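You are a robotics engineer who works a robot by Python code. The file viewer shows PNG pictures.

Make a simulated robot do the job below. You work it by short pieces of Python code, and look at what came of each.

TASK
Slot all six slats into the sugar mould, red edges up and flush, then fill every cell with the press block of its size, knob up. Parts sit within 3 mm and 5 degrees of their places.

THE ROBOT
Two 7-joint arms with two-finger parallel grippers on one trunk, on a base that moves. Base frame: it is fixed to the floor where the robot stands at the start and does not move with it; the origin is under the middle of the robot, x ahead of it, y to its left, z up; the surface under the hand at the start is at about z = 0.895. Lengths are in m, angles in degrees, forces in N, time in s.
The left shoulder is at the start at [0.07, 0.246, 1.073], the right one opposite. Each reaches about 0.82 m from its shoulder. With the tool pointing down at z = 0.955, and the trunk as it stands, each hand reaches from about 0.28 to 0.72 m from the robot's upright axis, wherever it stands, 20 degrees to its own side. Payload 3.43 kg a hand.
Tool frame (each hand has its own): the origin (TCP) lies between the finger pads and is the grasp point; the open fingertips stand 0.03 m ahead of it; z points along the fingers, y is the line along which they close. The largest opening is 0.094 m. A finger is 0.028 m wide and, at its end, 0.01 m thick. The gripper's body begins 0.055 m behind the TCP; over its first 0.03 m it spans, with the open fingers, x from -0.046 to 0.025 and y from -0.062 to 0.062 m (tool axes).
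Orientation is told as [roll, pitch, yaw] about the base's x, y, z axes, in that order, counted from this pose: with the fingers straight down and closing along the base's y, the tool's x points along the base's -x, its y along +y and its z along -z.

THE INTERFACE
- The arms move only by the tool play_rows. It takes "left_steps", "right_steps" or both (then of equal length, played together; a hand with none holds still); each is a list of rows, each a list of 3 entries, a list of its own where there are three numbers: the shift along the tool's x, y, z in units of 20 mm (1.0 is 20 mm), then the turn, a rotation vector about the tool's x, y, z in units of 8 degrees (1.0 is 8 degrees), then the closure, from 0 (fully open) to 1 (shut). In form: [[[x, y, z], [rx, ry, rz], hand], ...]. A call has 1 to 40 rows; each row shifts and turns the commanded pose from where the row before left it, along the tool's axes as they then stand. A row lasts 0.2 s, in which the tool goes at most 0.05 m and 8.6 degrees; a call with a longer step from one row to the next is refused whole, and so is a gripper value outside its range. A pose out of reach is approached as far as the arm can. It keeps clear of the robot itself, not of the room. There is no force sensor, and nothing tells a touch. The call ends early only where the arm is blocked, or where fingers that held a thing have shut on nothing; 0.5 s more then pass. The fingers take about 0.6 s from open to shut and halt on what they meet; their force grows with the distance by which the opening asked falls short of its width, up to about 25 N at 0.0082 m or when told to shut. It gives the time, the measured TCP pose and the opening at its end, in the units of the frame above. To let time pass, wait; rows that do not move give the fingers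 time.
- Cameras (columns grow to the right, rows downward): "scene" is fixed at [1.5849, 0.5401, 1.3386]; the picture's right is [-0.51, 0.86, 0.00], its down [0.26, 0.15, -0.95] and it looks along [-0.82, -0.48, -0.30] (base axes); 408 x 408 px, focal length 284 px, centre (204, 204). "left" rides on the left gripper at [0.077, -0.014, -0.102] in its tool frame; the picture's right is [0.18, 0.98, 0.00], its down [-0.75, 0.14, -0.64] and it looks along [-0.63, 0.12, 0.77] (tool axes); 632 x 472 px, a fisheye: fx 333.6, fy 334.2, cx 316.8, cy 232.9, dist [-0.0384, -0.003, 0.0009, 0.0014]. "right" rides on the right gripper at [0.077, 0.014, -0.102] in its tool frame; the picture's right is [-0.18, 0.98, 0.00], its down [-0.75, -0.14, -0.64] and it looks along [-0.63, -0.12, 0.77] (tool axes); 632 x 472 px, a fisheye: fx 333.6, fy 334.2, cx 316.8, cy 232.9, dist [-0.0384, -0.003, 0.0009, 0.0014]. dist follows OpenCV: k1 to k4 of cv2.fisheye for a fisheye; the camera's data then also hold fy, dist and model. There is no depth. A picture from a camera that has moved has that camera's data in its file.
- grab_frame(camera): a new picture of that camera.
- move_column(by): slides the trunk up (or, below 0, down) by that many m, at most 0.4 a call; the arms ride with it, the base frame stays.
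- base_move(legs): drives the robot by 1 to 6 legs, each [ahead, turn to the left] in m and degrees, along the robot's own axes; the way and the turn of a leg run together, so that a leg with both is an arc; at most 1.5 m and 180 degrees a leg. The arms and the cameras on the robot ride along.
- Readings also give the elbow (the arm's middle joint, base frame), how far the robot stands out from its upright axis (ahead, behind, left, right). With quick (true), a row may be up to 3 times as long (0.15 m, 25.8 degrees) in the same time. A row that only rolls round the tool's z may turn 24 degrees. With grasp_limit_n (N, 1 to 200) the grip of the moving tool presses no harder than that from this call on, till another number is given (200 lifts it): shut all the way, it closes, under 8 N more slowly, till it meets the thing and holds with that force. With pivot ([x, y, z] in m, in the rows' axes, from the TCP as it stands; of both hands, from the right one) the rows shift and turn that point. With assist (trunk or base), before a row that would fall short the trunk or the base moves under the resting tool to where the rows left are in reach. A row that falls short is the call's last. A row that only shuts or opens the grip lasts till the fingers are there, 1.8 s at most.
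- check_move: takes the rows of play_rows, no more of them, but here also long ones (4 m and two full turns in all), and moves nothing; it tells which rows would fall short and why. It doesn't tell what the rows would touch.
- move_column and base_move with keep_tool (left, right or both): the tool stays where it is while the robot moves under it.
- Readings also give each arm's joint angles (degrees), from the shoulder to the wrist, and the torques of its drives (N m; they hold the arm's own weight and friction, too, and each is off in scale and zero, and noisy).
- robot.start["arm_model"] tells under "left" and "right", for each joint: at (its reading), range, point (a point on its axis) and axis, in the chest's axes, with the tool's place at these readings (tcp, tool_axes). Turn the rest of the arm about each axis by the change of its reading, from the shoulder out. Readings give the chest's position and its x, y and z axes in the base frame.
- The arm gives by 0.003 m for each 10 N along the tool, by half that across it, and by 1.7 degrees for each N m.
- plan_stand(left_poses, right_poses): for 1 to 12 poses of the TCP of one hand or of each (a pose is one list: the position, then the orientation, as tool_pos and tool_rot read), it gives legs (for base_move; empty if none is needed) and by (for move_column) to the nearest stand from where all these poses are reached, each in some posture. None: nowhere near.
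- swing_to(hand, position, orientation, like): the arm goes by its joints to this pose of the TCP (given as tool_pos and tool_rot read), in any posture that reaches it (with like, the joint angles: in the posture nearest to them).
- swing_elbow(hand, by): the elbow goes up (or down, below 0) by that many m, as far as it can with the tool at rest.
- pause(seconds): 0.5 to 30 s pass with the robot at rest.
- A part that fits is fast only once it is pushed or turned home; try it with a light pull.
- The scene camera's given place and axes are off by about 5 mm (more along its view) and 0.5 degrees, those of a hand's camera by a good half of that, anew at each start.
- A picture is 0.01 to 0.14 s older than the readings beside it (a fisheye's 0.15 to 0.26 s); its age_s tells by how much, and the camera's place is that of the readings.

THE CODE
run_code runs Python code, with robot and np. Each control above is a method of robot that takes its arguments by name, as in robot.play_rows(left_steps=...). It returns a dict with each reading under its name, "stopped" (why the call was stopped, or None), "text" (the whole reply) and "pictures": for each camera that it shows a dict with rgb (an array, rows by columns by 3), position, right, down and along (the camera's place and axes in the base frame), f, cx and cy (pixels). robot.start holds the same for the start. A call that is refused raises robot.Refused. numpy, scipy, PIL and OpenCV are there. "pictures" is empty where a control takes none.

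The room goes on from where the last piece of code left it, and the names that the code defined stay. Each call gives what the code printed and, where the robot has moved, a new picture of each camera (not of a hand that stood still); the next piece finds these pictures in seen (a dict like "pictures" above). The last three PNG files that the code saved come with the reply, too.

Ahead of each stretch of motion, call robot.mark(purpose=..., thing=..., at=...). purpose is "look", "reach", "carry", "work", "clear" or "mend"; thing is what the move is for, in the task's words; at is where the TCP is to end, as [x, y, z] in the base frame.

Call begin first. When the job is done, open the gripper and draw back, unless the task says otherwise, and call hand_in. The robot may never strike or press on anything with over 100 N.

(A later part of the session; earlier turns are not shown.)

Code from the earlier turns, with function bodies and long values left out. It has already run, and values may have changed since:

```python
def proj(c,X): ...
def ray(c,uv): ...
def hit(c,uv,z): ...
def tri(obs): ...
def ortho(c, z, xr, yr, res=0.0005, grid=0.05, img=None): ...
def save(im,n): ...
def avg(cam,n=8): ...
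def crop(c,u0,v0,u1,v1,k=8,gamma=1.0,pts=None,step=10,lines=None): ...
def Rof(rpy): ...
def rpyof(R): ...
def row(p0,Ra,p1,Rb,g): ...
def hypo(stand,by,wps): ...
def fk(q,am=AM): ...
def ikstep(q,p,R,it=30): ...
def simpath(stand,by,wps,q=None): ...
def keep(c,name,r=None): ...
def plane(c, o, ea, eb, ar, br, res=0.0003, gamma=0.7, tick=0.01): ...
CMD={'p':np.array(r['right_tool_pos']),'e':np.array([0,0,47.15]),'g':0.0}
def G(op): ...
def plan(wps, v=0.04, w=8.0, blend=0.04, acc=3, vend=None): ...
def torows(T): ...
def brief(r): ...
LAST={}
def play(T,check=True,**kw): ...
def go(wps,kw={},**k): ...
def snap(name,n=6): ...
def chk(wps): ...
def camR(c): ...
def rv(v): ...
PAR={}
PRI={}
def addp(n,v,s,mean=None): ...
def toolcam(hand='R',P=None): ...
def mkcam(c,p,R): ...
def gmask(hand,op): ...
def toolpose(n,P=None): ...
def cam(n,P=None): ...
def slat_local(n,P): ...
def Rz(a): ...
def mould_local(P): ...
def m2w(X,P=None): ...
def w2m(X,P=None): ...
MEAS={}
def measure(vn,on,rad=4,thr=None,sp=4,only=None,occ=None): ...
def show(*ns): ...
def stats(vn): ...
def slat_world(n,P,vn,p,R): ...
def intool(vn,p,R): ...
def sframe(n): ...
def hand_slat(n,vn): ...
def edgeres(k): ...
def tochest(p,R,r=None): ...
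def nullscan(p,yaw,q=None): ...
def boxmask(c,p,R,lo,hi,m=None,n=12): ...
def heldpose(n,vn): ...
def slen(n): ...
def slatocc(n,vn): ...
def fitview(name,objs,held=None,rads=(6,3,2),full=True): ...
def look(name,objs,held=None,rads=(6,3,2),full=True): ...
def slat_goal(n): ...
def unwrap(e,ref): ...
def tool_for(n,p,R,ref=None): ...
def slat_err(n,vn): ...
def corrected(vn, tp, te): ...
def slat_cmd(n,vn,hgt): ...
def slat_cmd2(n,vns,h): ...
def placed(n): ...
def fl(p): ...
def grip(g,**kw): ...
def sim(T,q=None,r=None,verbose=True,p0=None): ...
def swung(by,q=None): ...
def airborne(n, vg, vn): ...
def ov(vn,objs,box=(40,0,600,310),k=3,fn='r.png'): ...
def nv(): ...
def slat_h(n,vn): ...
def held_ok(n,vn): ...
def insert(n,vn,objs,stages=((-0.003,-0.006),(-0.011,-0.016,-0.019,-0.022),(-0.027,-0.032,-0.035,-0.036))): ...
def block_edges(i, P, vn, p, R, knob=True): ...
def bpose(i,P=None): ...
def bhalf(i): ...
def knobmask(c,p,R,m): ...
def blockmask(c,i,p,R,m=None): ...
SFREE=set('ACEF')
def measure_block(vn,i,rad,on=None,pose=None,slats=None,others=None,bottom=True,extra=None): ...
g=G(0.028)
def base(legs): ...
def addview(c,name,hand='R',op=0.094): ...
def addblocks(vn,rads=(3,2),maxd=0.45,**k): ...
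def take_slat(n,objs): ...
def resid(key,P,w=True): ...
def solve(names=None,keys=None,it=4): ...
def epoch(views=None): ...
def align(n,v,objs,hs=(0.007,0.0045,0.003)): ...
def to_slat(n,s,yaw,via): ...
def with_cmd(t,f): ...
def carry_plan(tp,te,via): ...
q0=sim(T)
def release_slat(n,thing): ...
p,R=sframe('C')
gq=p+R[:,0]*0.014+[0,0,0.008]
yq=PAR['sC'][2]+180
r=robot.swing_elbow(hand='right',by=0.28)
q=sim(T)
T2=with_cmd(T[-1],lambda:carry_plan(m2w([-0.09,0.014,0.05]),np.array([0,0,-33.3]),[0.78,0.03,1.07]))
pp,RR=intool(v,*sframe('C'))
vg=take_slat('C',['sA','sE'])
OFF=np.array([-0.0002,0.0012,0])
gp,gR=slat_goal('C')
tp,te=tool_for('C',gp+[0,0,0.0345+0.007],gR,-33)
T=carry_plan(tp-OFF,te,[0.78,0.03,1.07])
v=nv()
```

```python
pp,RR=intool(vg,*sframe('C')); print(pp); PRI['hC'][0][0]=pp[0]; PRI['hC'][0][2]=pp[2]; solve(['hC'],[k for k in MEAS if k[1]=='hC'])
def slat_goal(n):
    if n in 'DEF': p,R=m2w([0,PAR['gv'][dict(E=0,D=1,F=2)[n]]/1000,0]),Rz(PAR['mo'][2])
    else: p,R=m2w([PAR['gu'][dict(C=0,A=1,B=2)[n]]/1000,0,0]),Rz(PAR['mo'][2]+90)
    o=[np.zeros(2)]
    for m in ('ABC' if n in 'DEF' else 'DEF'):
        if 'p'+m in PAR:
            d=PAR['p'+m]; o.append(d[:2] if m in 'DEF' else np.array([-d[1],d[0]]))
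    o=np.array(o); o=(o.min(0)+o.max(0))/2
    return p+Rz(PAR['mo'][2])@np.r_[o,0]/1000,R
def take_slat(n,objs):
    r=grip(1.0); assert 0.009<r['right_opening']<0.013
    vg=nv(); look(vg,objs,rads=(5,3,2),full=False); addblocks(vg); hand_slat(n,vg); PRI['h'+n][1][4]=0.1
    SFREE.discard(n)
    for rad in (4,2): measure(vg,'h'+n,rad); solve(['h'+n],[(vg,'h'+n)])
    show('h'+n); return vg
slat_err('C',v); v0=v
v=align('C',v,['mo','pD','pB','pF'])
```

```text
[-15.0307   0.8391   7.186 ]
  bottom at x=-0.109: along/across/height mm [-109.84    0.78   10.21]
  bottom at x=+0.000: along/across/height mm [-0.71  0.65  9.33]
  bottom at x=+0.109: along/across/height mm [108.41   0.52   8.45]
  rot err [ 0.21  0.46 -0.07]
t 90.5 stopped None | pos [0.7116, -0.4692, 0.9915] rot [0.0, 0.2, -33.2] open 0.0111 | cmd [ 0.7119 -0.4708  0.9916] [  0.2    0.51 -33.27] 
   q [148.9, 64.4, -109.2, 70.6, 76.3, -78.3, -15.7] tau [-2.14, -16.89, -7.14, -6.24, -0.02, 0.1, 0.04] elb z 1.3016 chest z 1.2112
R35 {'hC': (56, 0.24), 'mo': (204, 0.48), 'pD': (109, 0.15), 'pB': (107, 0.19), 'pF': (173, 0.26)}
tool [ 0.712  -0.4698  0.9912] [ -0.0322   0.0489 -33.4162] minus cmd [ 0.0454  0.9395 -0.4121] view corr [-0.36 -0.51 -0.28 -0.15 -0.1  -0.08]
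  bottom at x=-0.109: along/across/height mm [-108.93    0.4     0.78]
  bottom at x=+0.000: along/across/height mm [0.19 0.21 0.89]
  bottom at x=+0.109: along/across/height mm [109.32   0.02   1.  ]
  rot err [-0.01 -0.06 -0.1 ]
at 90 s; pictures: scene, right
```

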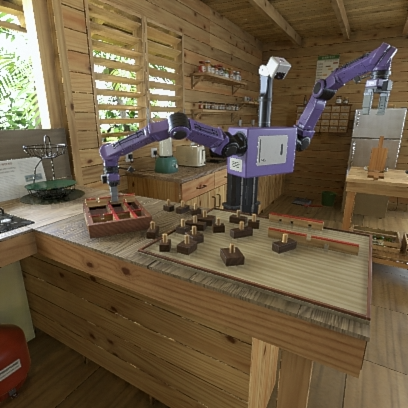

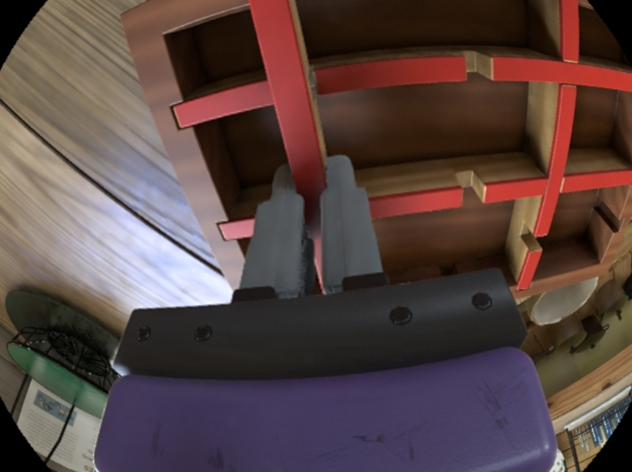

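```python
def held_ok(n,vn): return np.median(np.abs(resid((vn,'h'+n),PAR,False)))<0.5
ST=((-0.001,-0.003,-0.006),(-0.011,-0.016,-0.019,-0.022),(-0.027,-0.032,-0.0345,-0.0355))
ok=insert('C',v,['mo','pD','pB','pF'],stages=ST); print(ok)
```

```text
t 91.4 stopped None | pos [0.7115, -0.469, 0.9856] rot [0.0, 0.3, -33.2] open 0.0111 | cmd [ 0.7121 -0.4707  0.9847] [  0.19   0.45 -33.17] 
   q [148.8, 65.0, -108.6, 70.4, 76.0, -77.7, -15.9] tau [-2.22, -15.85, -6.89, -6.51, 0.03, 0.04, 0.15] elb z 1.3 chest z 1.2112
R36 {'hC': (56, 0.19), 'mo': (201, 0.42), 'pD': (105, 0.16), 'pB': (109, 0.18), 'pF': (167, 0.24)}
tool [ 0.7121 -0.4693  0.986 ] [ -0.036    0.1052 -33.3873] minus cmd [-0.0371  1.333   1.3817] view corr [ 0.36  0.15  0.79 -0.11 -0.12 -0.12]
R36 [[0.38, -0.19, -4.3], [0.38, -0.44, -3.8]]
t 92.7 stopped None | pos [0.711, -0.4705, 0.968] rot [0.0, 0.2, -33.2] open 0.0111 | cmd [ 0.7122 -0.4709  0.9676] [  0.17   0.38 -33.14] 
   q [148.6, 66.7, -107.1, 69.7, 75.4, -75.4, -16.7] tau [-2.43, -16.36, -6.98, -6.14, 0.05, 0.09, 0.09] elb z 1.2926 chest z 1.2112
R37 {'hC': (56, 0.12), 'mo': (199, 0.44), 'pD': (91, 0.25), 'pB': (105, 0.19), 'pF': (175, 0.15)}
tool [ 0.7119 -0.4702  0.9681] [ -0.0012   0.1282 -33.4331] minus cmd [-0.3152  0.7237  0.4928] view corr [ 0.02  0.07  0.33 -0.12 -0.06 -0.14]
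R37 [[0.15, 0.69, -22.26], [0.15, 0.29, -21.66]]
t 93.7 stopped None | pos [0.7113, -0.4688, 0.9581] rot [0.1, -0.1, -33.3] open 0.0111 | cmd [ 0.7123 -0.4708  0.9535] [  0.13   0.26 -33.07] 
   q [148.3, 67.9, -105.9, 69.3, 75.0, -73.7, -17.3] tau [-0.99, -13.42, -6.37, -5.24, -0.15, -0.2, 0.26] elb z 1.2843 chest z 1.2108
R38 {'hC': (61, 0.17), 'mo': (197, 0.45), 'pD': (74, 0.39), 'pB': (100, 0.18), 'pF': (190, 0.16)}
tool [ 0.7122 -0.4696  0.9563] [ -0.0076  -0.1708 -33.4515] minus cmd [-0.1922  1.2047  2.7857] view corr [ 1.18 -0.81 -1.41 -0.17 -0.07 -0.15]
R38 [[0.01, 0.1, -33.34], [0.01, -0.37, -33.87]]
True
at 94 s; pictures: scene, right
```

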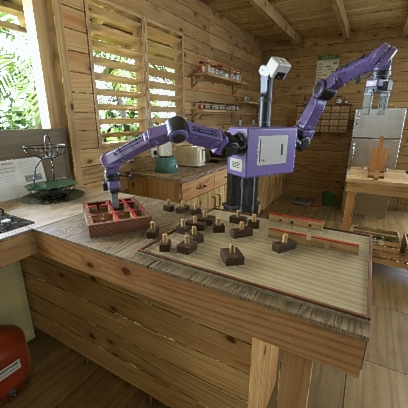

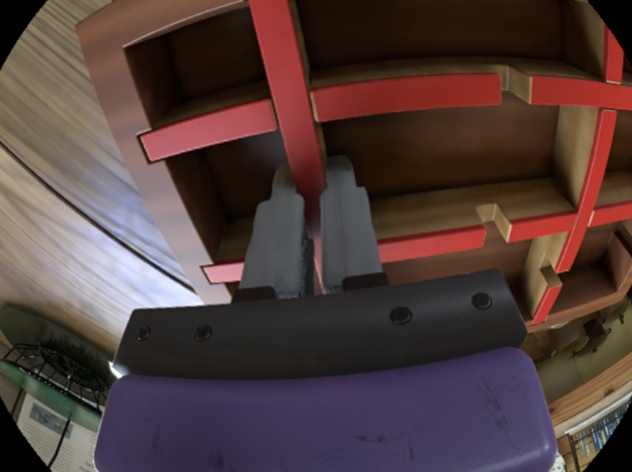

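```python
release_slat('C','second short slat')
def forget_placed():
    # slats may have shifted in their play: keep the estimates only as loose priors
    for k in [k for k in MEAS if k[1][0]=='p']: MEAS.pop(k)
    for n in 'ABCDEF':
        if 'p'+n in PAR: PRI['p'+n]=(PAR['p'+n].copy(),np.array([.35,.35,.1,.15]))
solve(it=2); forget_placed(); epoch()
v=nv(); look(v,['mo','pD','pB','pF','pC'],rads=(3,2)); show('pC','pF','pD','pB')
gq,T=to_slat('E',0.018,PAR['sE'][2],[0.78,0.02,1.07]); T[:,:3]-=np.outer(np.linspace(0,1,len(T)),[0.0008,0.0012,0]); q=sim(T)
T2=with_cmd(T[-1],lambda:carry_plan(m2w([0.018,-0.06,0.05]),np.array([0,0,56.7]),[0.80,0.03,1.07])); sim(T2,q,p0=T[-1])
print(robot.check_move(right_steps=torows(np.vstack([T[1::2],T2[1::2],[np.r_[m2w([0.018,-0.06,0.005]),0,0,56.7,1]]])))['text'])
robot.mark(purpose='reach',thing='third long slat',at=fl(gq))
play(T)
v=nv(); look(v,['sA','sE'],rads=(8,5,3,2),full=False); addblocks(v); pp,RR=intool(v,*sframe('E')); print(pp,RR)
assert abs(pp[1])<2.5
vg=take_slat('E',['sA'])
gp,gR=slat_goal('E'); tp,te=tool_for('E',gp+[0,0,0.0345+0.007],gR,57)
robot.mark(purpose='carry',thing='third long slat',at=fl(tp-[0,0,0.0415]))
T=carry_plan(tp-OFF,te,[0.80,0.03,1.07]); sim(T); play(T)
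PO=['mo','pD','pB','pF','pC']
v=nv(); look(v,PO,'E'); airborne('E',vg,v); slat_err('E',v); show(*PO[1:]); ov(v,['hE']+PO)
```

```text
t 94.6 stopped None | pos [0.711, -0.4695, 0.956] rot [0.1, -0.1, -33.3] open 0.024 | cmd [ 0.7123 -0.4708  0.955 ] [  0.13   0.26 -33.07] 
   q [148.3, 67.8, -105.8, 69.7, 75.0, -73.3, -17.6] tau [-2.33, -16.67, -6.41, -5.82, -0.04, 0.06, 0.08] elb z 1.2843 chest z 1.2107
R39 {'mo': (192, 0.22), 'pD': (62, 0.14), 'pB': (99, 0.15), 'pF': (199, 0.19), 'pC': (75, 0.16)}
tool [ 0.7112 -0.4703  0.954 ] [ -0.0236  -0.0625 -33.3723] minus cmd [-1.1789  0.482  -1.093 ] view corr [-0.04 -0.49 -1.68 -0.07  0.07 -0.02]
pC [ 0.   -0.36  0.01  0.02] +- [0.35 0.14 0.07 0.15]
pF [0.57 0.05 0.12 0.27] +- [0.12 0.11 0.04 0.11]
pD [0.13 0.05 0.   0.33] +- [0.17 0.18 0.08 0.13]
pB [ 0.06  0.26 -0.14  0.33] +- [0.16 0.19 0.08 0.12]
sim rows 27 q [107. -20. -38.  58.  70. -75. -30.] elbow end 1.269 min 1.269 err 0.0002 dq 8 margins [ 20.   1.  34.  40.  87.  79. 142.]
sim rows 27 q [148.  72. -97.  40.  65. -87. -77.] elbow end 1.263 min 1.263 err 0.0002 dq 13 margins [18.  2. 45. 38. 94. 71. 89.]
every row is in reach
t 100.6 stopped None | pos [0.616, 0.4136, 0.9505] rot [-0.1, 0.1, 90.8] open 0.0283 | cmd [0.6148 0.4111 0.9491] [ 0.    0.   90.99] 
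   q [110.5, -12.9, -23.6, 56.4, 50.4, -70.5, -24.4] tau [19.46, -1.14, -4.37, -7.64, 0.1, 0.03, 0.08] elb z 1.2847 chest z 1.2122
R40 {'sA': (15, 0.03), 'sE': (110, 0.1)}
tool [0.6167 0.4136 0.9502] [-0.0914  0.1327 90.846 ] minus cmd [1.8854 2.489  1.0957] view corr [ 0.5   0.51 -0.08  0.    0.03 -0.  ]
[19.1584  1.0606  9.2179] [[-1.      0.0036  0.002 ]
 [ 0.0036  1.     -0.0017]
 [-0.002  -0.0017 -1.    ]]
t 101.1 stopped None | pos [0.6159, 0.4138, 0.9504] rot [-0.1, 0.1, 90.9] open 0.0114 | cmd [0.6148 0.4111 0.9491] [ 0.    0.   90.99] 
   q [110.4, -12.9, -23.6, 56.4, 50.4, -70.5, -24.4] tau [19.06, 0.08, -4.53, -7.72, 0.01, 0.05, 0.06] elb z 1.2847 chest z 1.2122
R41 {'sA': (14, 0.02)}
tool [0.6165 0.4136 0.9498] [-0.1294  0.1366 90.8877] minus cmd [1.7215 2.4804 0.6814] view corr [ 0.39  0.3  -0.39  0.   -0.01 -0.02]
in hand [18.7941  0.      8.7476  0.     -0.1208  0.    ]
hE [18.95 -0.08  8.5  -0.   -0.12  0.05] +- [0.15 0.08 0.31 0.2  0.1  0.09]
sim rows 27 q [ 169.   72. -100.   40.   46.  -84.  -73.] elbow end 1.274 min 1.274 err 0.0002 dq 13 margins [  0.   9.  46.  38. 113.  75.  97.]
t 107.0 stopped None | pos [0.8336, -0.4189, 0.9999] rot [-0.2, -0.2, 56.8] open 0.0114 | cmd [ 0.8341 -0.421   0.999 ] [-0.    0.12 56.83] 
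   q [148.8, 71.8, -96.4, 41.3, 64.6, -86.5, -77.4] tau [0.16, -18.16, -4.41, -8.14, 0.07, 0.1, 0.08] elb z 1.2691 chest z 1.212
R42 {'hE': (73, 0.17), 'mo': (225, 0.29), 'pD': (94, 0.13), 'pB': (77, 0.11), 'pF': (111, 0.07)}
tool [ 0.8335 -0.4194  0.9997] [-0.23   -0.0942 56.8265] minus cmd [-0.5904  1.5936  0.7453] view corr [ 0.01  0.04  0.13 -0.08 -0.01  0.01]
('R41', 'hE') {0: 0.07, 1: 0.13, 2: -0.2, 4: 0.13, 7: -0.15}
('R42', 'hE') {0: -0.3, 1: -0.11, 2: -0.07, 4: -0.63, 7: 0.08}
hE [18.94 -0.13  8.34 -0.02 -0.11  0.08] +- [0.22 0.09 0.32 0.2  0.1  0.09]
  bottom at x=-0.151: along/across/height mm [-150.87    0.41    7.4 ]
  bottom at x=+0.000: along/across/height mm [0.24 0.36 7.95]
  bottom at x=+0.151: along/across/height mm [151.36   0.31   8.51]
  rot err [-0.21 -0.21 -0.02]
pD [ 0.17  0.03 -0.03  0.29] +- [0.09 0.11 0.05 0.09]
pB [ 0.12  0.17 -0.19  0.36] +- [0.11 0.13 0.06 0.1 ]
pF [0.52 0.1  0.12 0.38] +- [0.09 0.08 0.03 0.08]
pC [ 0.   -0.32  0.02  0.03] +- [0.35 0.12 0.07 0.15]
at 107 s; pictures: scene, right, r.png
```

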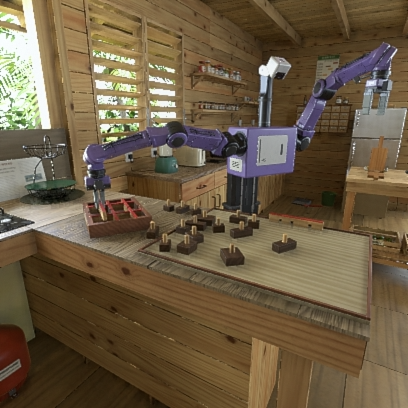

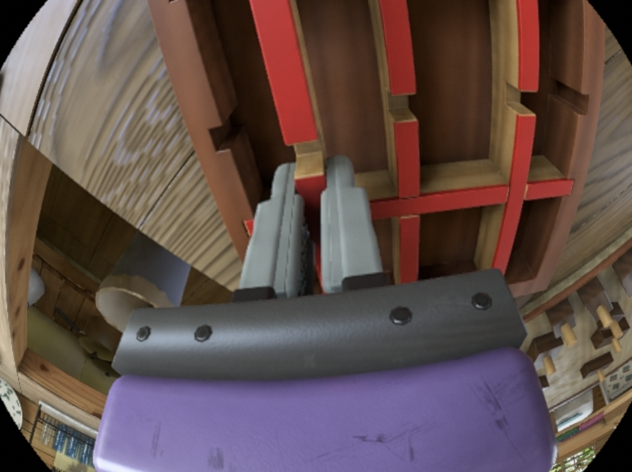

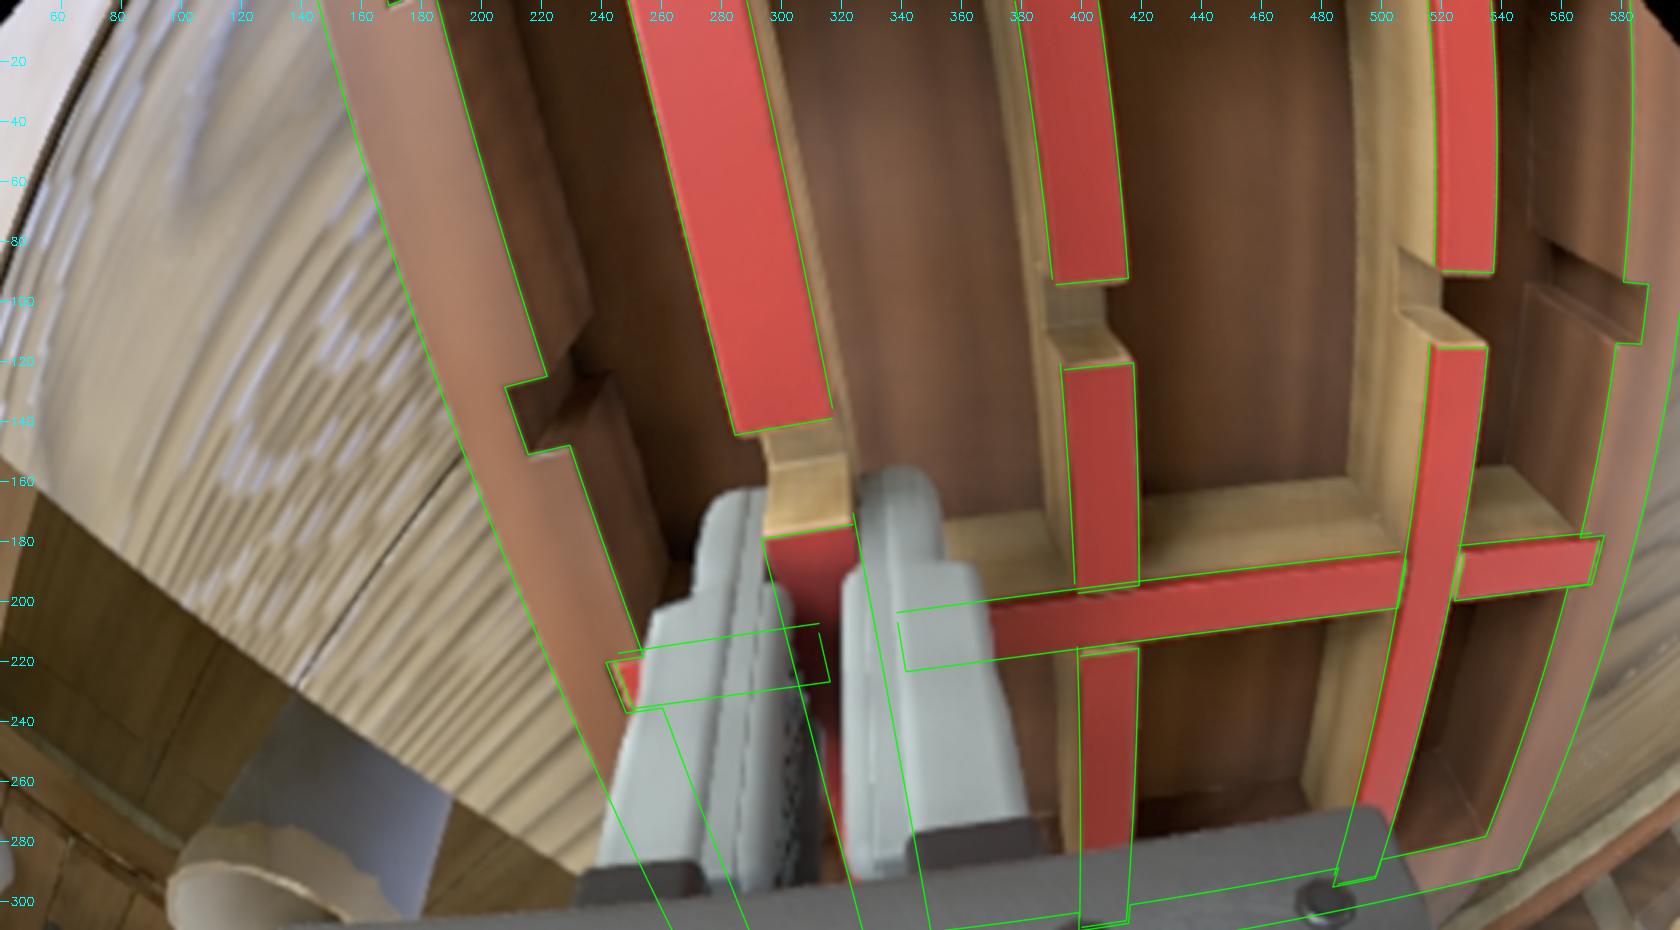

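```python
v=align('E',v,PO,hs=(0.0055,0.0035,0.002))
e=slat_h('E',v)
if np.abs(e[:,:2]).max()<0.75:
    ok=insert('E',v,PO,stages=ST); print(ok)
```

```text
t 107.9 stopped None | pos [0.8334, -0.4195, 0.994] rot [0.2, 0.4, 56.8] open 0.0114 | cmd [ 0.8345 -0.4213  0.9929] [ 0.21  0.33 56.85] 
   q [148.2, 72.8, -95.3, 40.1, 63.7, -86.4, -76.7] tau [0.3, -17.99, -4.99, -7.75, 0.12, 0.07, 0.08] elb z 1.2643 chest z 1.212
R43 {'hE': (72, 0.17), 'mo': (227, 0.29), 'pD': (95, 0.23), 'pB': (80, 0.1), 'pF': (110, 0.1)}
tool [ 0.8345 -0.4193  0.9937] [ 0.0465  0.3672 56.8283] minus cmd [0.0798 2.0416 0.7069] view corr [ 0.86  0.79 -0.08 -0.05 -0.05  0.  ]
  bottom at x=-0.151: along/across/height mm [-150.65   -0.14    2.92]
  bottom at x=+0.000: along/across/height mm [ 0.46 -0.25  2.22]
  bottom at x=+0.151: along/across/height mm [151.58  -0.36   1.52]
  rot err [ 0.08  0.26 -0.04]
t 108.8 stopped None | pos [0.8341, -0.4183, 0.9855] rot [0.2, 0.4, 56.8] open 0.0114 | cmd [ 0.8338 -0.4217  0.9848] [ 0.13  0.06 56.89] 
   q [147.6, 73.5, -94.0, 40.0, 62.8, -85.3, -76.9] tau [-0.47, -17.76, -4.21, -8.16, 0.0, 0.11, 0.04] elb z 1.2602 chest z 1.212
R44 {'hE': (72, 0.12), 'mo': (228, 0.32), 'pD': (93, 0.21), 'pB': (71, 0.06), 'pF': (108, 0.1)}
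tool [ 0.8339 -0.4192  0.9858] [ 0.0548  0.3759 56.8067] minus cmd [0.0932 2.4441 1.0245] view corr [ 0.25  0.32  0.73 -0.07 -0.09  0.01]
R44 [[0.09, 0.49, -4.75], [0.09, 0.12, -6.24]]
t 110.0 stopped None | pos [0.8336, -0.4209, 0.9701] rot [0.1, 0.0, 56.8] open 0.0114 | cmd [ 0.8339 -0.4218  0.9686] [ 0.07 -0.08 56.93] 
   q [147.2, 75.7, -92.4, 38.5, 61.9, -84.1, -77.1] tau [-1.36, -17.32, -4.81, -7.85, -0.23, 0.56, 0.06] elb z 1.2458 chest z 1.212
R45 {'hE': (72, 0.1), 'mo': (216, 0.31), 'pD': (101, 0.17), 'pB': (73, 0.08), 'pF': (108, 0.07)}
tool [ 0.8338 -0.4201  0.9713] [-0.183   0.1658 56.742 ] minus cmd [-0.0263  1.7737  2.756 ] view corr [ 0.39  0.83  1.71 -0.32 -0.1  -0.02]
R45 [[-0.51, 0.13, -19.84], [-0.51, -0.58, -20.27]]
t 111.1 stopped None | pos [0.8352, -0.4191, 0.9587] rot [0.0, 0.0, 56.8] open 0.0114 | cmd [ 0.8339 -0.4217  0.954 ] [ 0.12 -0.2  57.01] 
   q [146.3, 77.3, -89.9, 37.1, 59.9, -82.7, -76.8] tau [0.48, -14.4, -3.53, -6.98, 0.2, 0.11, 0.05] elb z 1.2428 chest z 1.2118
R46 {'hE': (70, 0.14), 'mo': (199, 0.41), 'pD': (105, 0.25), 'pB': (75, 0.09), 'pF': (107, 0.12)}
tool [ 0.8343 -0.4201  0.9577] [-0.2147  0.0378 56.6839] minus cmd [0.379  1.6051 3.701 ] view corr [-0.13 -0.46 -0.56 -0.07 -0.11 -0.13]
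R46 [[-0.18, -0.16, -33.84], [-0.18, -1.1, -33.6]]
True
at 111 s; pictures: scene, right
```

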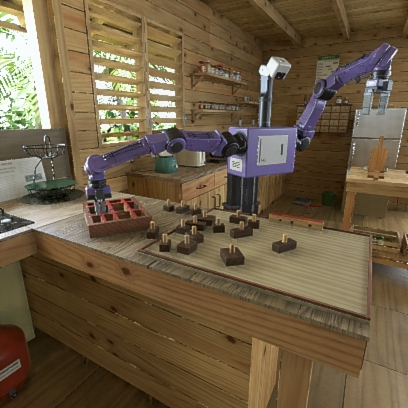

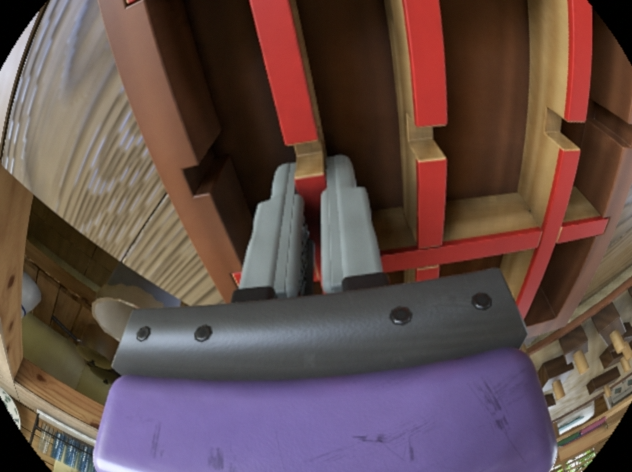

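```python
for y0,y1 in ((PAR['sA'][2]-180,-33.3),(PAR['sA'][2],146.7)):
    gq,T=to_slat('A',0.014,y0,[0.76,0.02,1.07]); q=sim(T)
    T2=with_cmd(T[-1],lambda:carry_plan(m2w([-0.006,0.014,0.05]),np.array([0,0,y1]),[0.76,0.03,1.07])); sim(T2,q,p0=T[-1])
    print(robot.check_move(right_steps=torows(np.vstack([T[1::2],T[-1:],T2[1::2],[np.r_[m2w([-0.006,0.014,0.005]),0,0,y1,1]]])))['text'])
```

```text
sim rows 26 q [141. -23.   2. 107.  40. -40. 152.] elbow end 1.399 min 1.241 err 0.0001 dq 16 margins [12.  0. 46. 25. 83. 72. 17.]
sim rows 26 q [ 170.   54. -100.   74.   40.  -65.    2.] elbow end 1.357 min 1.357 err 0.0001 dq 11 margins [  0.   0.  46.  26. 123.  93.  15.]
right hand would fall short: row 8 (row 8: the arm would meet the robot's body; short by 0.017 m and 3.0 degrees; another posture of the arm reaches the last pose; with assist the robot looks for a place from which the rows are in reach)
sim rows 26 q [141. -23.   2. 107.  40. -40. -28.] elbow end 1.399 min 1.241 err 0.0001 dq 13 margins [12.  0. 46. 25. 93. 72. 86.]
sim rows 26 q [ 170.   55.  -98.   72.   36.  -67. -172.] elbow end 1.353 min 1.353 err 0.0146 dq 11 margins [  0.   0.  47.  26. 123.  92.   0.]
every row is in reach
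at 111 s; pictures: scene
```

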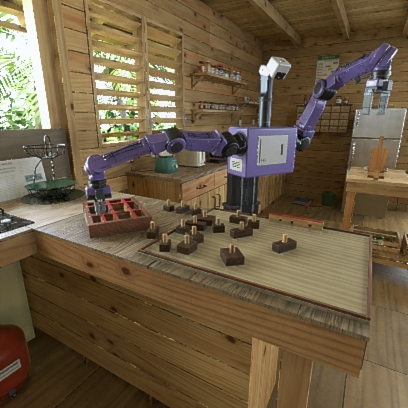

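```python
y0=PAR['sA'][2]-180
for via in ([0.76,0.02,1.07],[0.82,0.08,1.07],[0.80,0.18,1.07]):
    gq,T=to_slat('A',0.014,y0,via); q=sim(T); print(robot.check_move(right_steps=torows(T))['text'])
    T2=with_cmd(T[-1],lambda:carry_plan(m2w([-0.006,0.014,0.05]),np.array([0,0,-33.3]),via))
    print(robot.check_move(right_steps=torows(np.vstack([T[1::2],T[-1:],T2[1::2],[np.r_[m2w([-0.006,0.014,0.005]),0,0,-33.3,1]]])))['text'])
```

```text
sim rows 26 q [141. -23.   2. 107.  40. -40. 152.] elbow end 1.399 min 1.241 err 0.0001 dq 16 margins [12.  0. 46. 25. 83. 72. 17.]
right hand would fall short: row 18 (row 18: the arm would meet the robot's body; short by 0.032 m and 6.0 degrees; another posture of the arm reaches the last pose; with assist the robot looks for a place from which the rows are in reach)
right hand would fall short: row 8 (row 8: the arm would meet the robot's body; short by 0.017 m and 3.0 degrees; another posture of the arm reaches the last pose; with assist the robot looks for a place from which the rows are in reach)
sim rows 27 q [141. -23.   2. 107.  40. -40. 152.] elbow end 1.399 min 1.241 err 0.0001 dq 16 margins [14.  0. 46. 32. 83. 72. 17.]
right hand would fall short: row 20 (row 20: the arm would meet the robot's body; short by 0.043 m and 7.0 degrees; another posture of the arm reaches the last pose; with assist the robot looks for a place from which the rows are in reach)
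right hand would fall short: row 10 (row 10: the arm would meet the robot's body; short by 0.084 m and 14.0 degrees; another posture of the arm reaches the last pose; with assist the robot looks for a place from which the rows are in reach)
sim rows 28 q [141. -23.   2. 107.  40. -40. 152.] elbow end 1.399 min 1.241 err 0.0001 dq 16 margins [15.  0. 46. 35. 84. 72. 17.]
right hand would fall short: row 21 (row 21: the arm would meet the robot's body; short by 0.022 m and 4.0 degrees; another posture of the arm reaches the last pose; with assist the robot looks for a place from which the rows are in reach)
right hand would fall short: row 10 (row 10: the arm would meet the robot's body; short by 0.017 m and 3.0 degrees; another posture of the arm reaches the last pose; with assist the robot looks for a place from which the rows are in reach)
at 111 s; pictures: scene
```

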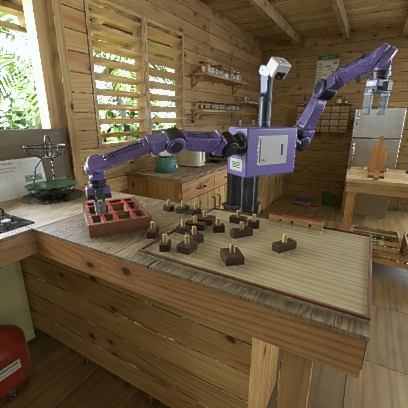

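```python
gq,T=to_slat('A',0.014,y0,[0.76,0.02,1.07]); sim(T[:18]); print(T[17])
def to_slat2(gq,yaw,via,yv,up=0.11):
    return plan([(CMD['p']+[0,0,0.10],[0,0,CMD['e'][2]],g),(via,yv,g),(gq+[0,0,up],yaw,g),(gq,yaw,g)],blend=[0.05,0.2,0.05],w=8.5,v=0.045)
for via,yv,up in (([0.82,0.08,1.07],-60,.11),([0.82,0.08,1.07],-90,.11),([0.82,0.15,1.12],-90,.15),([0.76,0.02,1.15],-20,.22),([0.76,0.02,1.07],40,.11)):
    T=to_slat2(gq,y0,via,yv,up); t=robot.check_move(right_steps=torows(T))['text']; print(via,yv,len(T),t[:120])
    import re
    m=re.search(r'row (\d+)',t)
    if m: sim(T[:int(m.group(1))]); print(T[int(m.group(1))-1])
```

```text
sim rows 18 q [149. -23. -34. 118.  61. -63.  79.] elbow end 1.433 min 1.241 err 0.0001 dq 16 margins [19.  0. 46. 26. 83. 72. 93.]
[  0.6021   0.1682   1.0645   0.       0.     -53.3381   0.7021]
[0.82, 0.08, 1.07] -60 29 right hand would fall short: row 22 (row 22: the arm would meet the robot's body; short by 0.043 m and 3.0 degrees; anot
sim rows 22 q [148. -23. -27. 111.  59. -64. 115.] elbow end 1.428 min 1.241 err 0.0001 dq 12 margins [20.  0. 47. 33. 83. 73. 57.]
[  0.5888   0.225    1.0632   0.       0.     -78.4282   0.7021]
[0.82, 0.08, 1.07] -90 31 right hand would fall short: row 23 (row 23: the arm would meet the robot's body; short by 0.023 m and 0.0 degrees; anot
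sim rows 23 q [141. -23. -39. 108.  67. -69. 118.] elbow end 1.409 min 1.241 err 0.0001 dq 12 margins [20.  0. 48. 35. 81. 73. 54.]
[  0.6325   0.1976   1.0645   0.       0.     -89.9005   0.7021]
[0.82, 0.15, 1.12] -90 32 right hand would fall short: row 23 (row 23: the arm would meet the robot's body; short by 0.032 m and 1.0 degrees; anot
sim rows 23 q [141. -23. -42.  99.  67. -79. 126.] elbow end 1.410 min 1.241 err 0.0001 dq 13 margins [20.  0. 47. 35. 81. 73. 46.]
[  0.6446   0.2268   1.1101   0.       0.     -89.8087   0.7021]
[0.76, 0.02, 1.15] -20 28 right hand would fall short: row 16, 17, 18, 19, 20, 21, 22, 23, 24, 25, 26, 27, 28 (row 16: joint 2, 5, 6 at its end (1
sim rows 16 q [147. -23. -54. 111.  66. -84.  65.] elbow end 1.435 min 1.241 err 0.0001 dq 17 margins [20.  0. 47. 33. 85. 72. 95.]
[  0.6557   0.1138   1.1553   0.       0.     -42.5337   0.7021]
[0.76, 0.02, 1.07] 40 30 right hand would fall short: row 26 (row 26: the arm would meet the robot's body; short by 0.009 m and 3.0 degrees; anot
sim rows 26 q [158. -23.  -2. 111.  45. -57. 143.] elbow end 1.447 min 1.241 err 0.0002 dq 14 margins [12.  0. 47. 25. 87. 74. 29.]
[  0.4689   0.2931   1.0575   0.       0.     -80.3908   0.7021]
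at 111 s; pictures: scene
```

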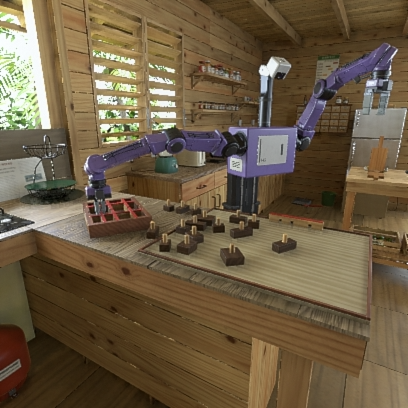

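```python
def to_slat2(gq,yaw,via,yv,up=0.11):
    return plan([(CMD['p']+[0,0,0.075],[0,0,CMD['e'][2]],g),(via,yv,g),(gq+[0,0,up],yaw,g)],blend=[0.03,0.2],w=8.5,v=0.045)
for via in ([0.70,-0.02,1.03],[0.76,0.05,1.03],[0.80,0.2,1.03],[0.74,0.35,1.03]):
  for yv in (20,-20,-60):
    T=to_slat2(gq,y0,via,yv,0.075); t=robot.check_move(right_steps=torows(T))['text']; print(via,yv,len(T),t[:120])
```

```text
[0.7, -0.02, 1.03] 20 25 right hand would fall short: row 16 (row 16: the arm would meet the robot's body; short by 0.012 m and 3.0 degrees; anot
[0.7, -0.02, 1.03] -20 23 right hand would fall short: row 16 (row 16: the arm would meet the robot's body; short by 0.041 m and 7.0 degrees; anot
[0.7, -0.02, 1.03] -60 26 right hand would fall short: row 19 (row 19: the arm would meet the robot's body; short by 0.031 m and 3.0 degrees; anot
[0.76, 0.05, 1.03] 20 26 right hand would fall short: row 18 (row 18: the arm would meet the robot's body; short by 0.021 m and 6.0 degrees; anot
[0.76, 0.05, 1.03] -20 23 right hand would fall short: row 17 (row 17: the arm would meet the robot's body; short by 0.032 m and 6.0 degrees; anot
[0.76, 0.05, 1.03] -60 26 right hand would fall short: row 20 (row 20: the arm would meet the robot's body; short by 0.034 m and 3.0 degrees; anot
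[0.8, 0.2, 1.03] 20 29 right hand would fall short: row 22 (row 22: the arm would meet the robot's body; short by 0.01 m and 3.0 degrees; anoth
[0.8, 0.2, 1.03] -20 25 right hand would fall short: row 20 (row 20: the arm would meet the robot's body; short by 0.011 m and 2.0 degrees; anot
[0.8, 0.2, 1.03] -60 25 right hand would fall short: row 20 (row 20: the arm would meet the robot's body; short by 0.032 m and 3.0 degrees; anot
[0.74, 0.35, 1.03] 20 32 right hand would fall short: row 27 (row 27: the arm would meet the robot's body; short by 0.008 m and 3.0 degrees; anot
[0.74, 0.35, 1.03] -20 28 right hand would fall short: row 22 (row 22: the arm would meet the robot's body; short by 0.007 m and 2.0 degrees; anot
[0.74, 0.35, 1.03] -60 26 right hand would fall short: row 21 (row 21: the arm would meet the robot's body; short by 0.007 m and 1.0 degrees; anot
at 111 s; pictures: scene
```

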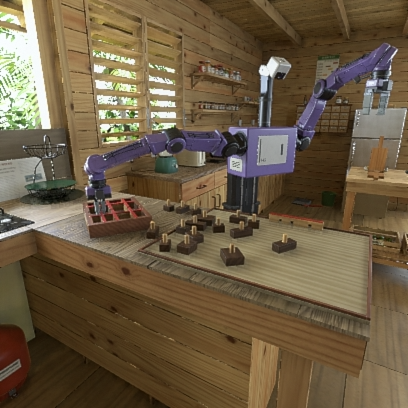

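```python
def probe(T):
    t=robot.check_move(right_steps=torows(T))['text']; m=re.search(r'row (\d+)',t)
    if m:
        k=int(m.group(1)); q=sim(T[:k],verbose=False); print('  fail',k,'of',len(T),np.round(T[k-1,[0,1,2,5]],2),np.round(q),'elbow',np.round(fk(q)[2][3],2),t[t.find('('):][:70])
    else: print('  ok',len(T))
    return not m
for via in ([0.70,-0.02,1.03],[0.80,0.2,1.03],[0.74,0.35,1.03]):
  for yv in (20,-60): probe(to_slat2(gq,y0,via,yv,0.075))
print('other end yaws')
for ye in (90,50,0,-40): probe(to_slat2(gq,ye,[0.76,0.05,1.03],(57+ye)/2,0.075))
print('turn far out')
probe(plan([(CMD['p']+[0,0,0.075],57,g),([0.82,-0.1,1.03],-150,g)]))
probe(plan([(CMD['p']+[0,0,0.075],57,g),([0.70,-0.1,1.03],-150,g)]))
```

```text
fail 16 of 25 [  0.6    0.11   1.03 -22.7 ] [144. -23. -40. 127.  70. -58.  31.] elbow [ 0.25 -0.15  0.21] (row 16: the arm would meet the robot's body; short by 0.012 m and 3.0
  fail 19 of 26 [  0.6    0.11   1.03 -70.83] [144. -23. -40. 127.  70. -58.  78.] elbow [ 0.25 -0.15  0.21] (row 19: the arm would meet the robot's body; short by 0.031 m and 3.0
  fail 22 of 29 [  0.61   0.26   1.03 -40.  ] [137. -23. -30. 101.  64. -64.  77.] elbow [ 0.28 -0.15  0.18] (row 22: the arm would meet the robot's body; short by 0.01 m and 3.0 
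  fail 20 of 25 [  0.61   0.26   1.03 -75.67] [135. -23. -32. 101.  65. -65. 112.] elbow [ 0.28 -0.15  0.18] (row 20: the arm would meet the robot's body; short by 0.032 m and 3.0
  fail 27 of 32 [  0.54   0.33   1.03 -56.41] [141. -23. -14.  98.  51. -60. 112.] elbow [ 0.26 -0.14  0.19] (row 27: the arm would meet the robot's body; short by 0.008 m and 3.0
  fail 21 of 26 [  0.62   0.33   1.03 -71.42] [126. -23. -35.  83.  68. -74. 120.] elbow [ 0.31 -0.15  0.14] (row 21: the arm would meet the robot's body; short by 0.007 m and 1.0
other end yaws
  ok 23
  ok 23
  ok 23
  fail 17 of 23 [  0.62   0.17   1.03 -13.69] [140. -23. -37. 116.  68. -61.  33.] elbow [ 0.26 -0.15  0.2 ] (row 17: the arm would meet the robot's body; short by 0.009 m and 1.0
turn far out
  ok 30
  ok 30
at 111 s; pictures: scene
```

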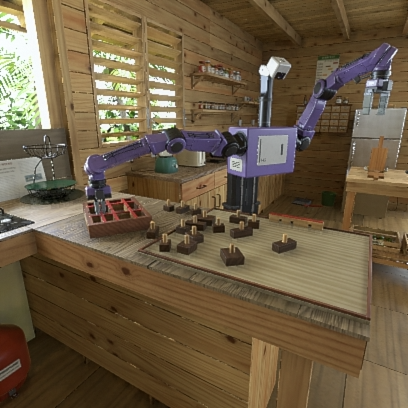

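```python
for ym_,pm in ((0,[0.50,0.28,1.06]),(20,[0.53,0.25,1.06]),(40,[0.56,0.2,1.06]),(10,[0.48,0.30,1.08])):
    T=plan([(CMD['p']+[0,0,0.09],57,g),([0.76,0.03,1.05],(57+ym_)/2+5,g),(pm,ym_,g),(gq+[0,0,0.075],y0,g)],blend=[0.04,0.2,0.04],w=8.5,v=0.045)
    if probe(T):
        Td=with_cmd(T[-1],lambda:plan([(gq,y0,g)],v=0.03))
        T2=with_cmd(Td[-1],lambda:carry_plan(m2w([-0.006,0.014,0.05]),np.array([0,0,-33.3]),[0.76,0.03,1.07]))
        probe(np.vstack([T[1::2],Td[-1:],T2[1::2]]))
```

```text
ok 32
  ok 30
  ok 34
  ok 31
  ok 35
  ok 31
  ok 34
  ok 31
at 111 s; pictures: scene
```

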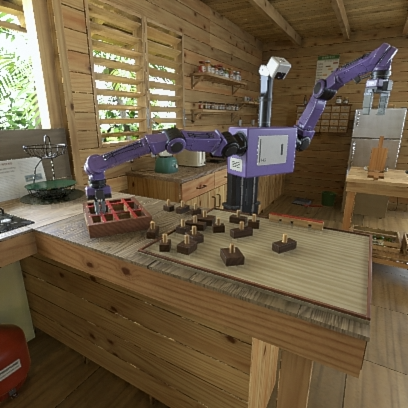

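```python
release_slat('E','third long slat')
forget_placed(); epoch(); PO=['mo','pD','pB','pF','pC','pE']
v=nv(); look(v,PO,rads=(3,2)); show(*PO)
robot.mark(purpose='reach',thing='third short slat',at=fl(gq))
T=plan([(CMD['p']+[0,0,0.09],57,G(0.024)),([0.76,0.03,1.05],38,g),([0.515,0.265,1.06],8,g),(gq+[0,0,0.075]-OFF,y0,g)],blend=[0.04,0.2,0.04],w=8.5,v=0.045)
play(T)
v=nv(); look(v,['sA'],rads=(8,5,3,2),full=False); addblocks(v); solve(it=2); stats(v); show('sA','mR','bd')
ov(v,['sA','b14','b15','b13','b4'])
```

```text
t 112.0 stopped None | pos [0.8328, -0.4199, 0.9559] rot [0.0, 0.0, 56.8] open 0.0238 | cmd [ 0.8339 -0.4217  0.9555] [ 0.12 -0.2  57.01] 
   q [146.2, 77.0, -89.7, 37.8, 59.7, -82.1, -77.2] tau [0.03, -18.0, -4.37, -7.73, 0.08, 0.04, 0.11] elb z 1.24 chest z 1.211
R47 {'mo': (195, 0.39), 'pD': (100, 0.17), 'pB': (72, 0.09), 'pF': (105, 0.07), 'pE': (89, 0.14)}
tool [ 0.8339 -0.4202  0.9552] [-0.1867  0.0756 56.7876] minus cmd [-0.0014  1.5409 -0.2824] view corr [ 0.59 -0.46 -0.98 -0.1  -0.09 -0.03]
mo [ 772.81 -402.97   56.9   948.73] +- [0.65 0.65 0.12 0.3 ]
pD [ 0.24  0.2  -0.05  0.21] +- [0.11 0.14 0.06 0.14]
pB [-0.21  0.24 -0.18  0.47] +- [0.11 0.16 0.07 0.11]
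pF [ 0.53  0.13 -0.01  0.4 ] +- [0.14 0.17 0.07 0.14]
pC [ 0.   -0.32  0.02  0.03] +- [0.35 0.35 0.1  0.15]
pE [ 0.23 -0.38 -0.    0.07] +- [0.1  0.11 0.07 0.14]
t 119.6 stopped None | pos [0.447, 0.3147, 1.0227] rot [0.0, 0.1, -89.9] open 0.0271 | cmd [0.4464 0.3132 1.024 ] [  0.    0.  -89.8] 
   q [151.6, -15.6, 6.4, 108.4, 28.4, -49.1, 164.7] tau [13.18, 3.33, -2.53, -7.1, 0.01, 0.08, 0.09] elb z 1.4417 chest z 1.2109
R48 {'sA': (141, 0.24)}
tool [0.4477 0.3138 1.0216] [  0.04     0.0294 -89.7113] minus cmd [ 1.2753  0.585  -2.3336] view corr [ 0.36 -0.56 -1.22 -0.    0.    0.23]
R48 {'sA': (141, 0.29), 'b12': (46, 0.22), 'b13': (45, 0.31)}
sA [446.2  300.38  90.15] +- [0.23 0.26 0.04]
mR [ 2.7   0.97 -0.63  0.19  0.37 -0.24] +- [0.16 0.09 0.25 0.02 0.02 0.03]
bd [ 2.49 26.83  7.4  26.95] +- [0.05 0.09 0.03 0.11]
at 120 s; pictures: scene, right, r.png
```

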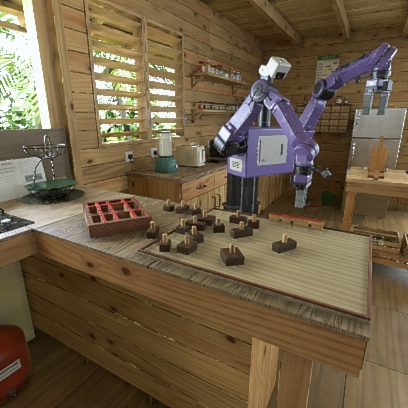

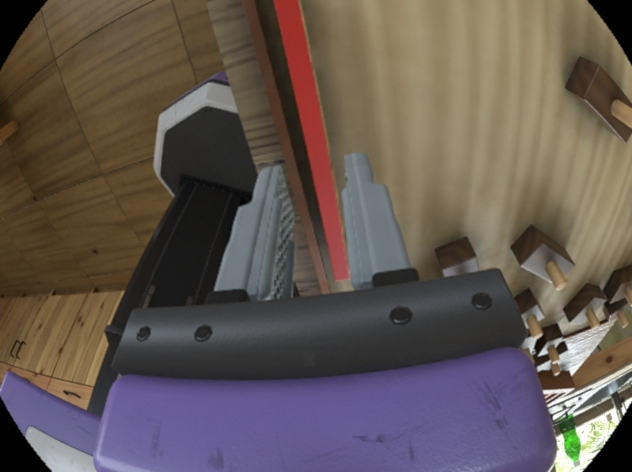

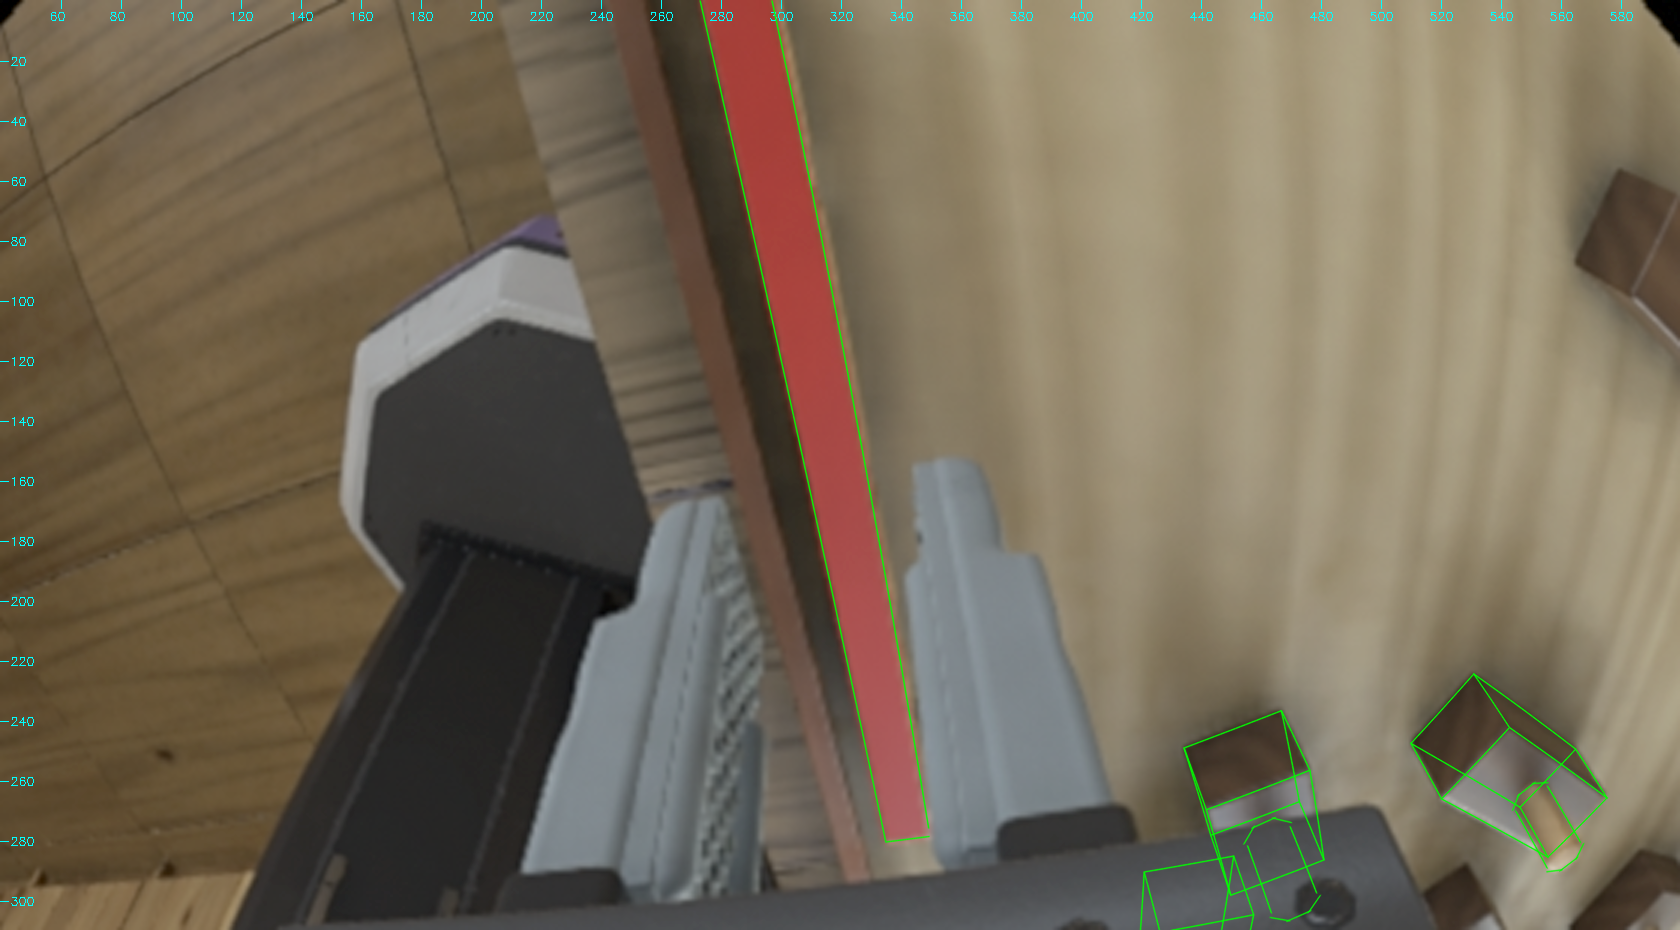

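```python
def sideview(n,vn,rng=(-0.03,0.1)):
    p,R=heldpose(n,vn); s=np.sign((R.T@(cam(vn)['position']-p))[1])
    return plane(cam(vn),p+R[:,1]*s*0.006,R[:,0],[0,0,1],rng,(-0.04,0.002),0.0001,0.7)
save(np.vstack([sideview('C',x) for x in ('R33','R34','R35')]),'l.png')
```

```text
at 120 s; pictures: l.png
```

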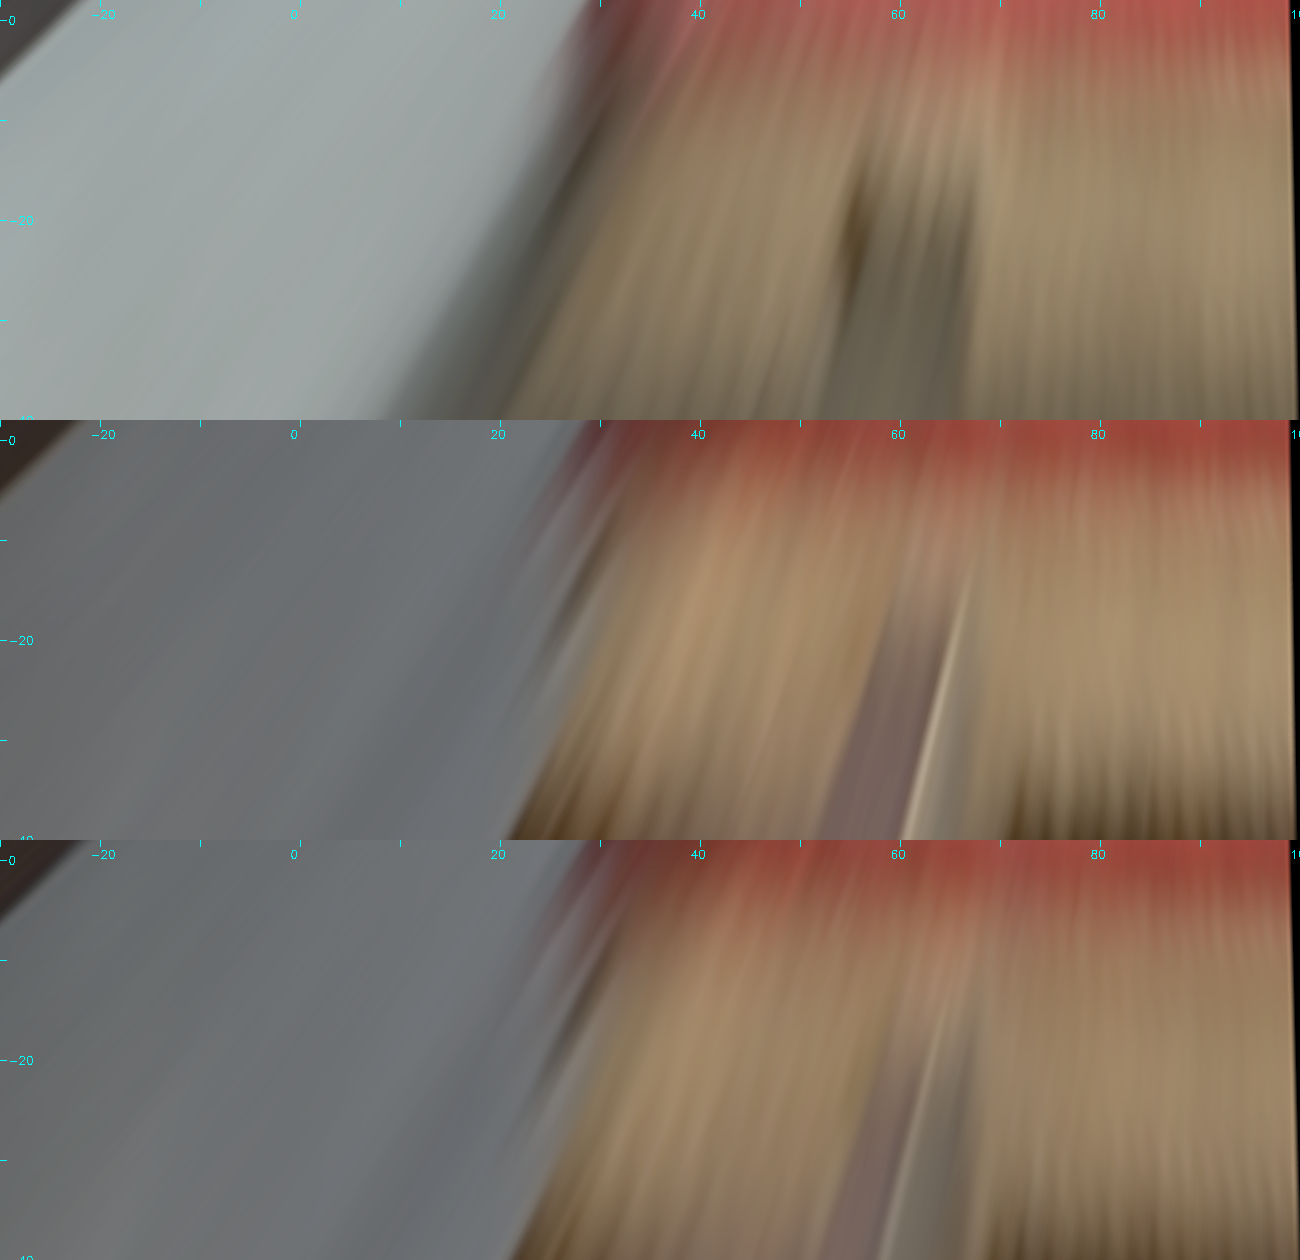

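```python
p,R=sframe('A'); gq=p+R[:,0]*0.015+[0,0,0.007]
tp,te=corrected(v,gq,np.array([0,0,PAR['sA'][2]-180]))
go([(tp,te,g)],v=0.03)
v=nv(); look(v,['sA'],full=False); addblocks(v); pp,RR=intool(v,*sframe('A')); print(pp,RR); stats(v)
assert abs(pp[1])<2.5
vg=take_slat('A',[])
save(np.vstack([sideview('C','R33'),sideview('A',vg)]),'l.png')
```

```text
t 121.1 stopped None | pos [0.4472, 0.316, 0.9507] rot [0.0, 0.0, -89.9] open 0.0271 | cmd [0.445  0.3143 0.9496] [ -0.14   0.   -89.87] 
   q [140.2, -15.8, 6.0, 106.5, 24.8, -38.0, 162.0] tau [13.45, 1.83, -2.61, -6.64, 0.08, 0.08, 0.07] elb z 1.4061 chest z 1.2113
R49 {'sA': (81, 0.07)}
tool [0.4467 0.3165 0.9496] [  0.0574  -0.0205 -89.8852] minus cmd [1.7337 2.1286 0.0676] view corr [-0.19 -0.   -0.43 -0.    0.    0.  ]
[-14.4529  -0.6746   9.2935] [[ 1.     -0.0005 -0.0008]
 [-0.0005 -1.      0.0011]
 [-0.0008 -0.0011 -1.    ]]
R49 {'sA': (81, 0.12), 'b7': (13, 0.15), 'b13': (45, 0.22)}
t 121.7 stopped None | pos [0.4455, 0.3154, 0.9487] rot [0.1, -0.1, -89.8] open 0.011 | cmd [0.445  0.3143 0.9496] [ -0.14   0.   -89.87] 
   q [140.2, -15.9, 6.0, 106.6, 24.8, -37.9, 162.0] tau [14.36, 1.98, -2.22, -6.67, 0.13, -0.09, 0.12] elb z 1.4067 chest z 1.2113
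R50 {}
tool [0.4462 0.3156 0.9492] [  0.0511  -0.0824 -89.8062] minus cmd [ 1.166   1.2973 -0.3727] view corr [0. 0. 0. 0. 0. 0.]
in hand [-13.8093   0.       7.7698   0.       0.0652   0.    ]
hA [-13.81  -0.06   7.56  -0.01   0.07   0.01] +- [0.5  0.1  0.35 0.2  0.1  0.08]
at 122 s; pictures: scene, right, l.png
```

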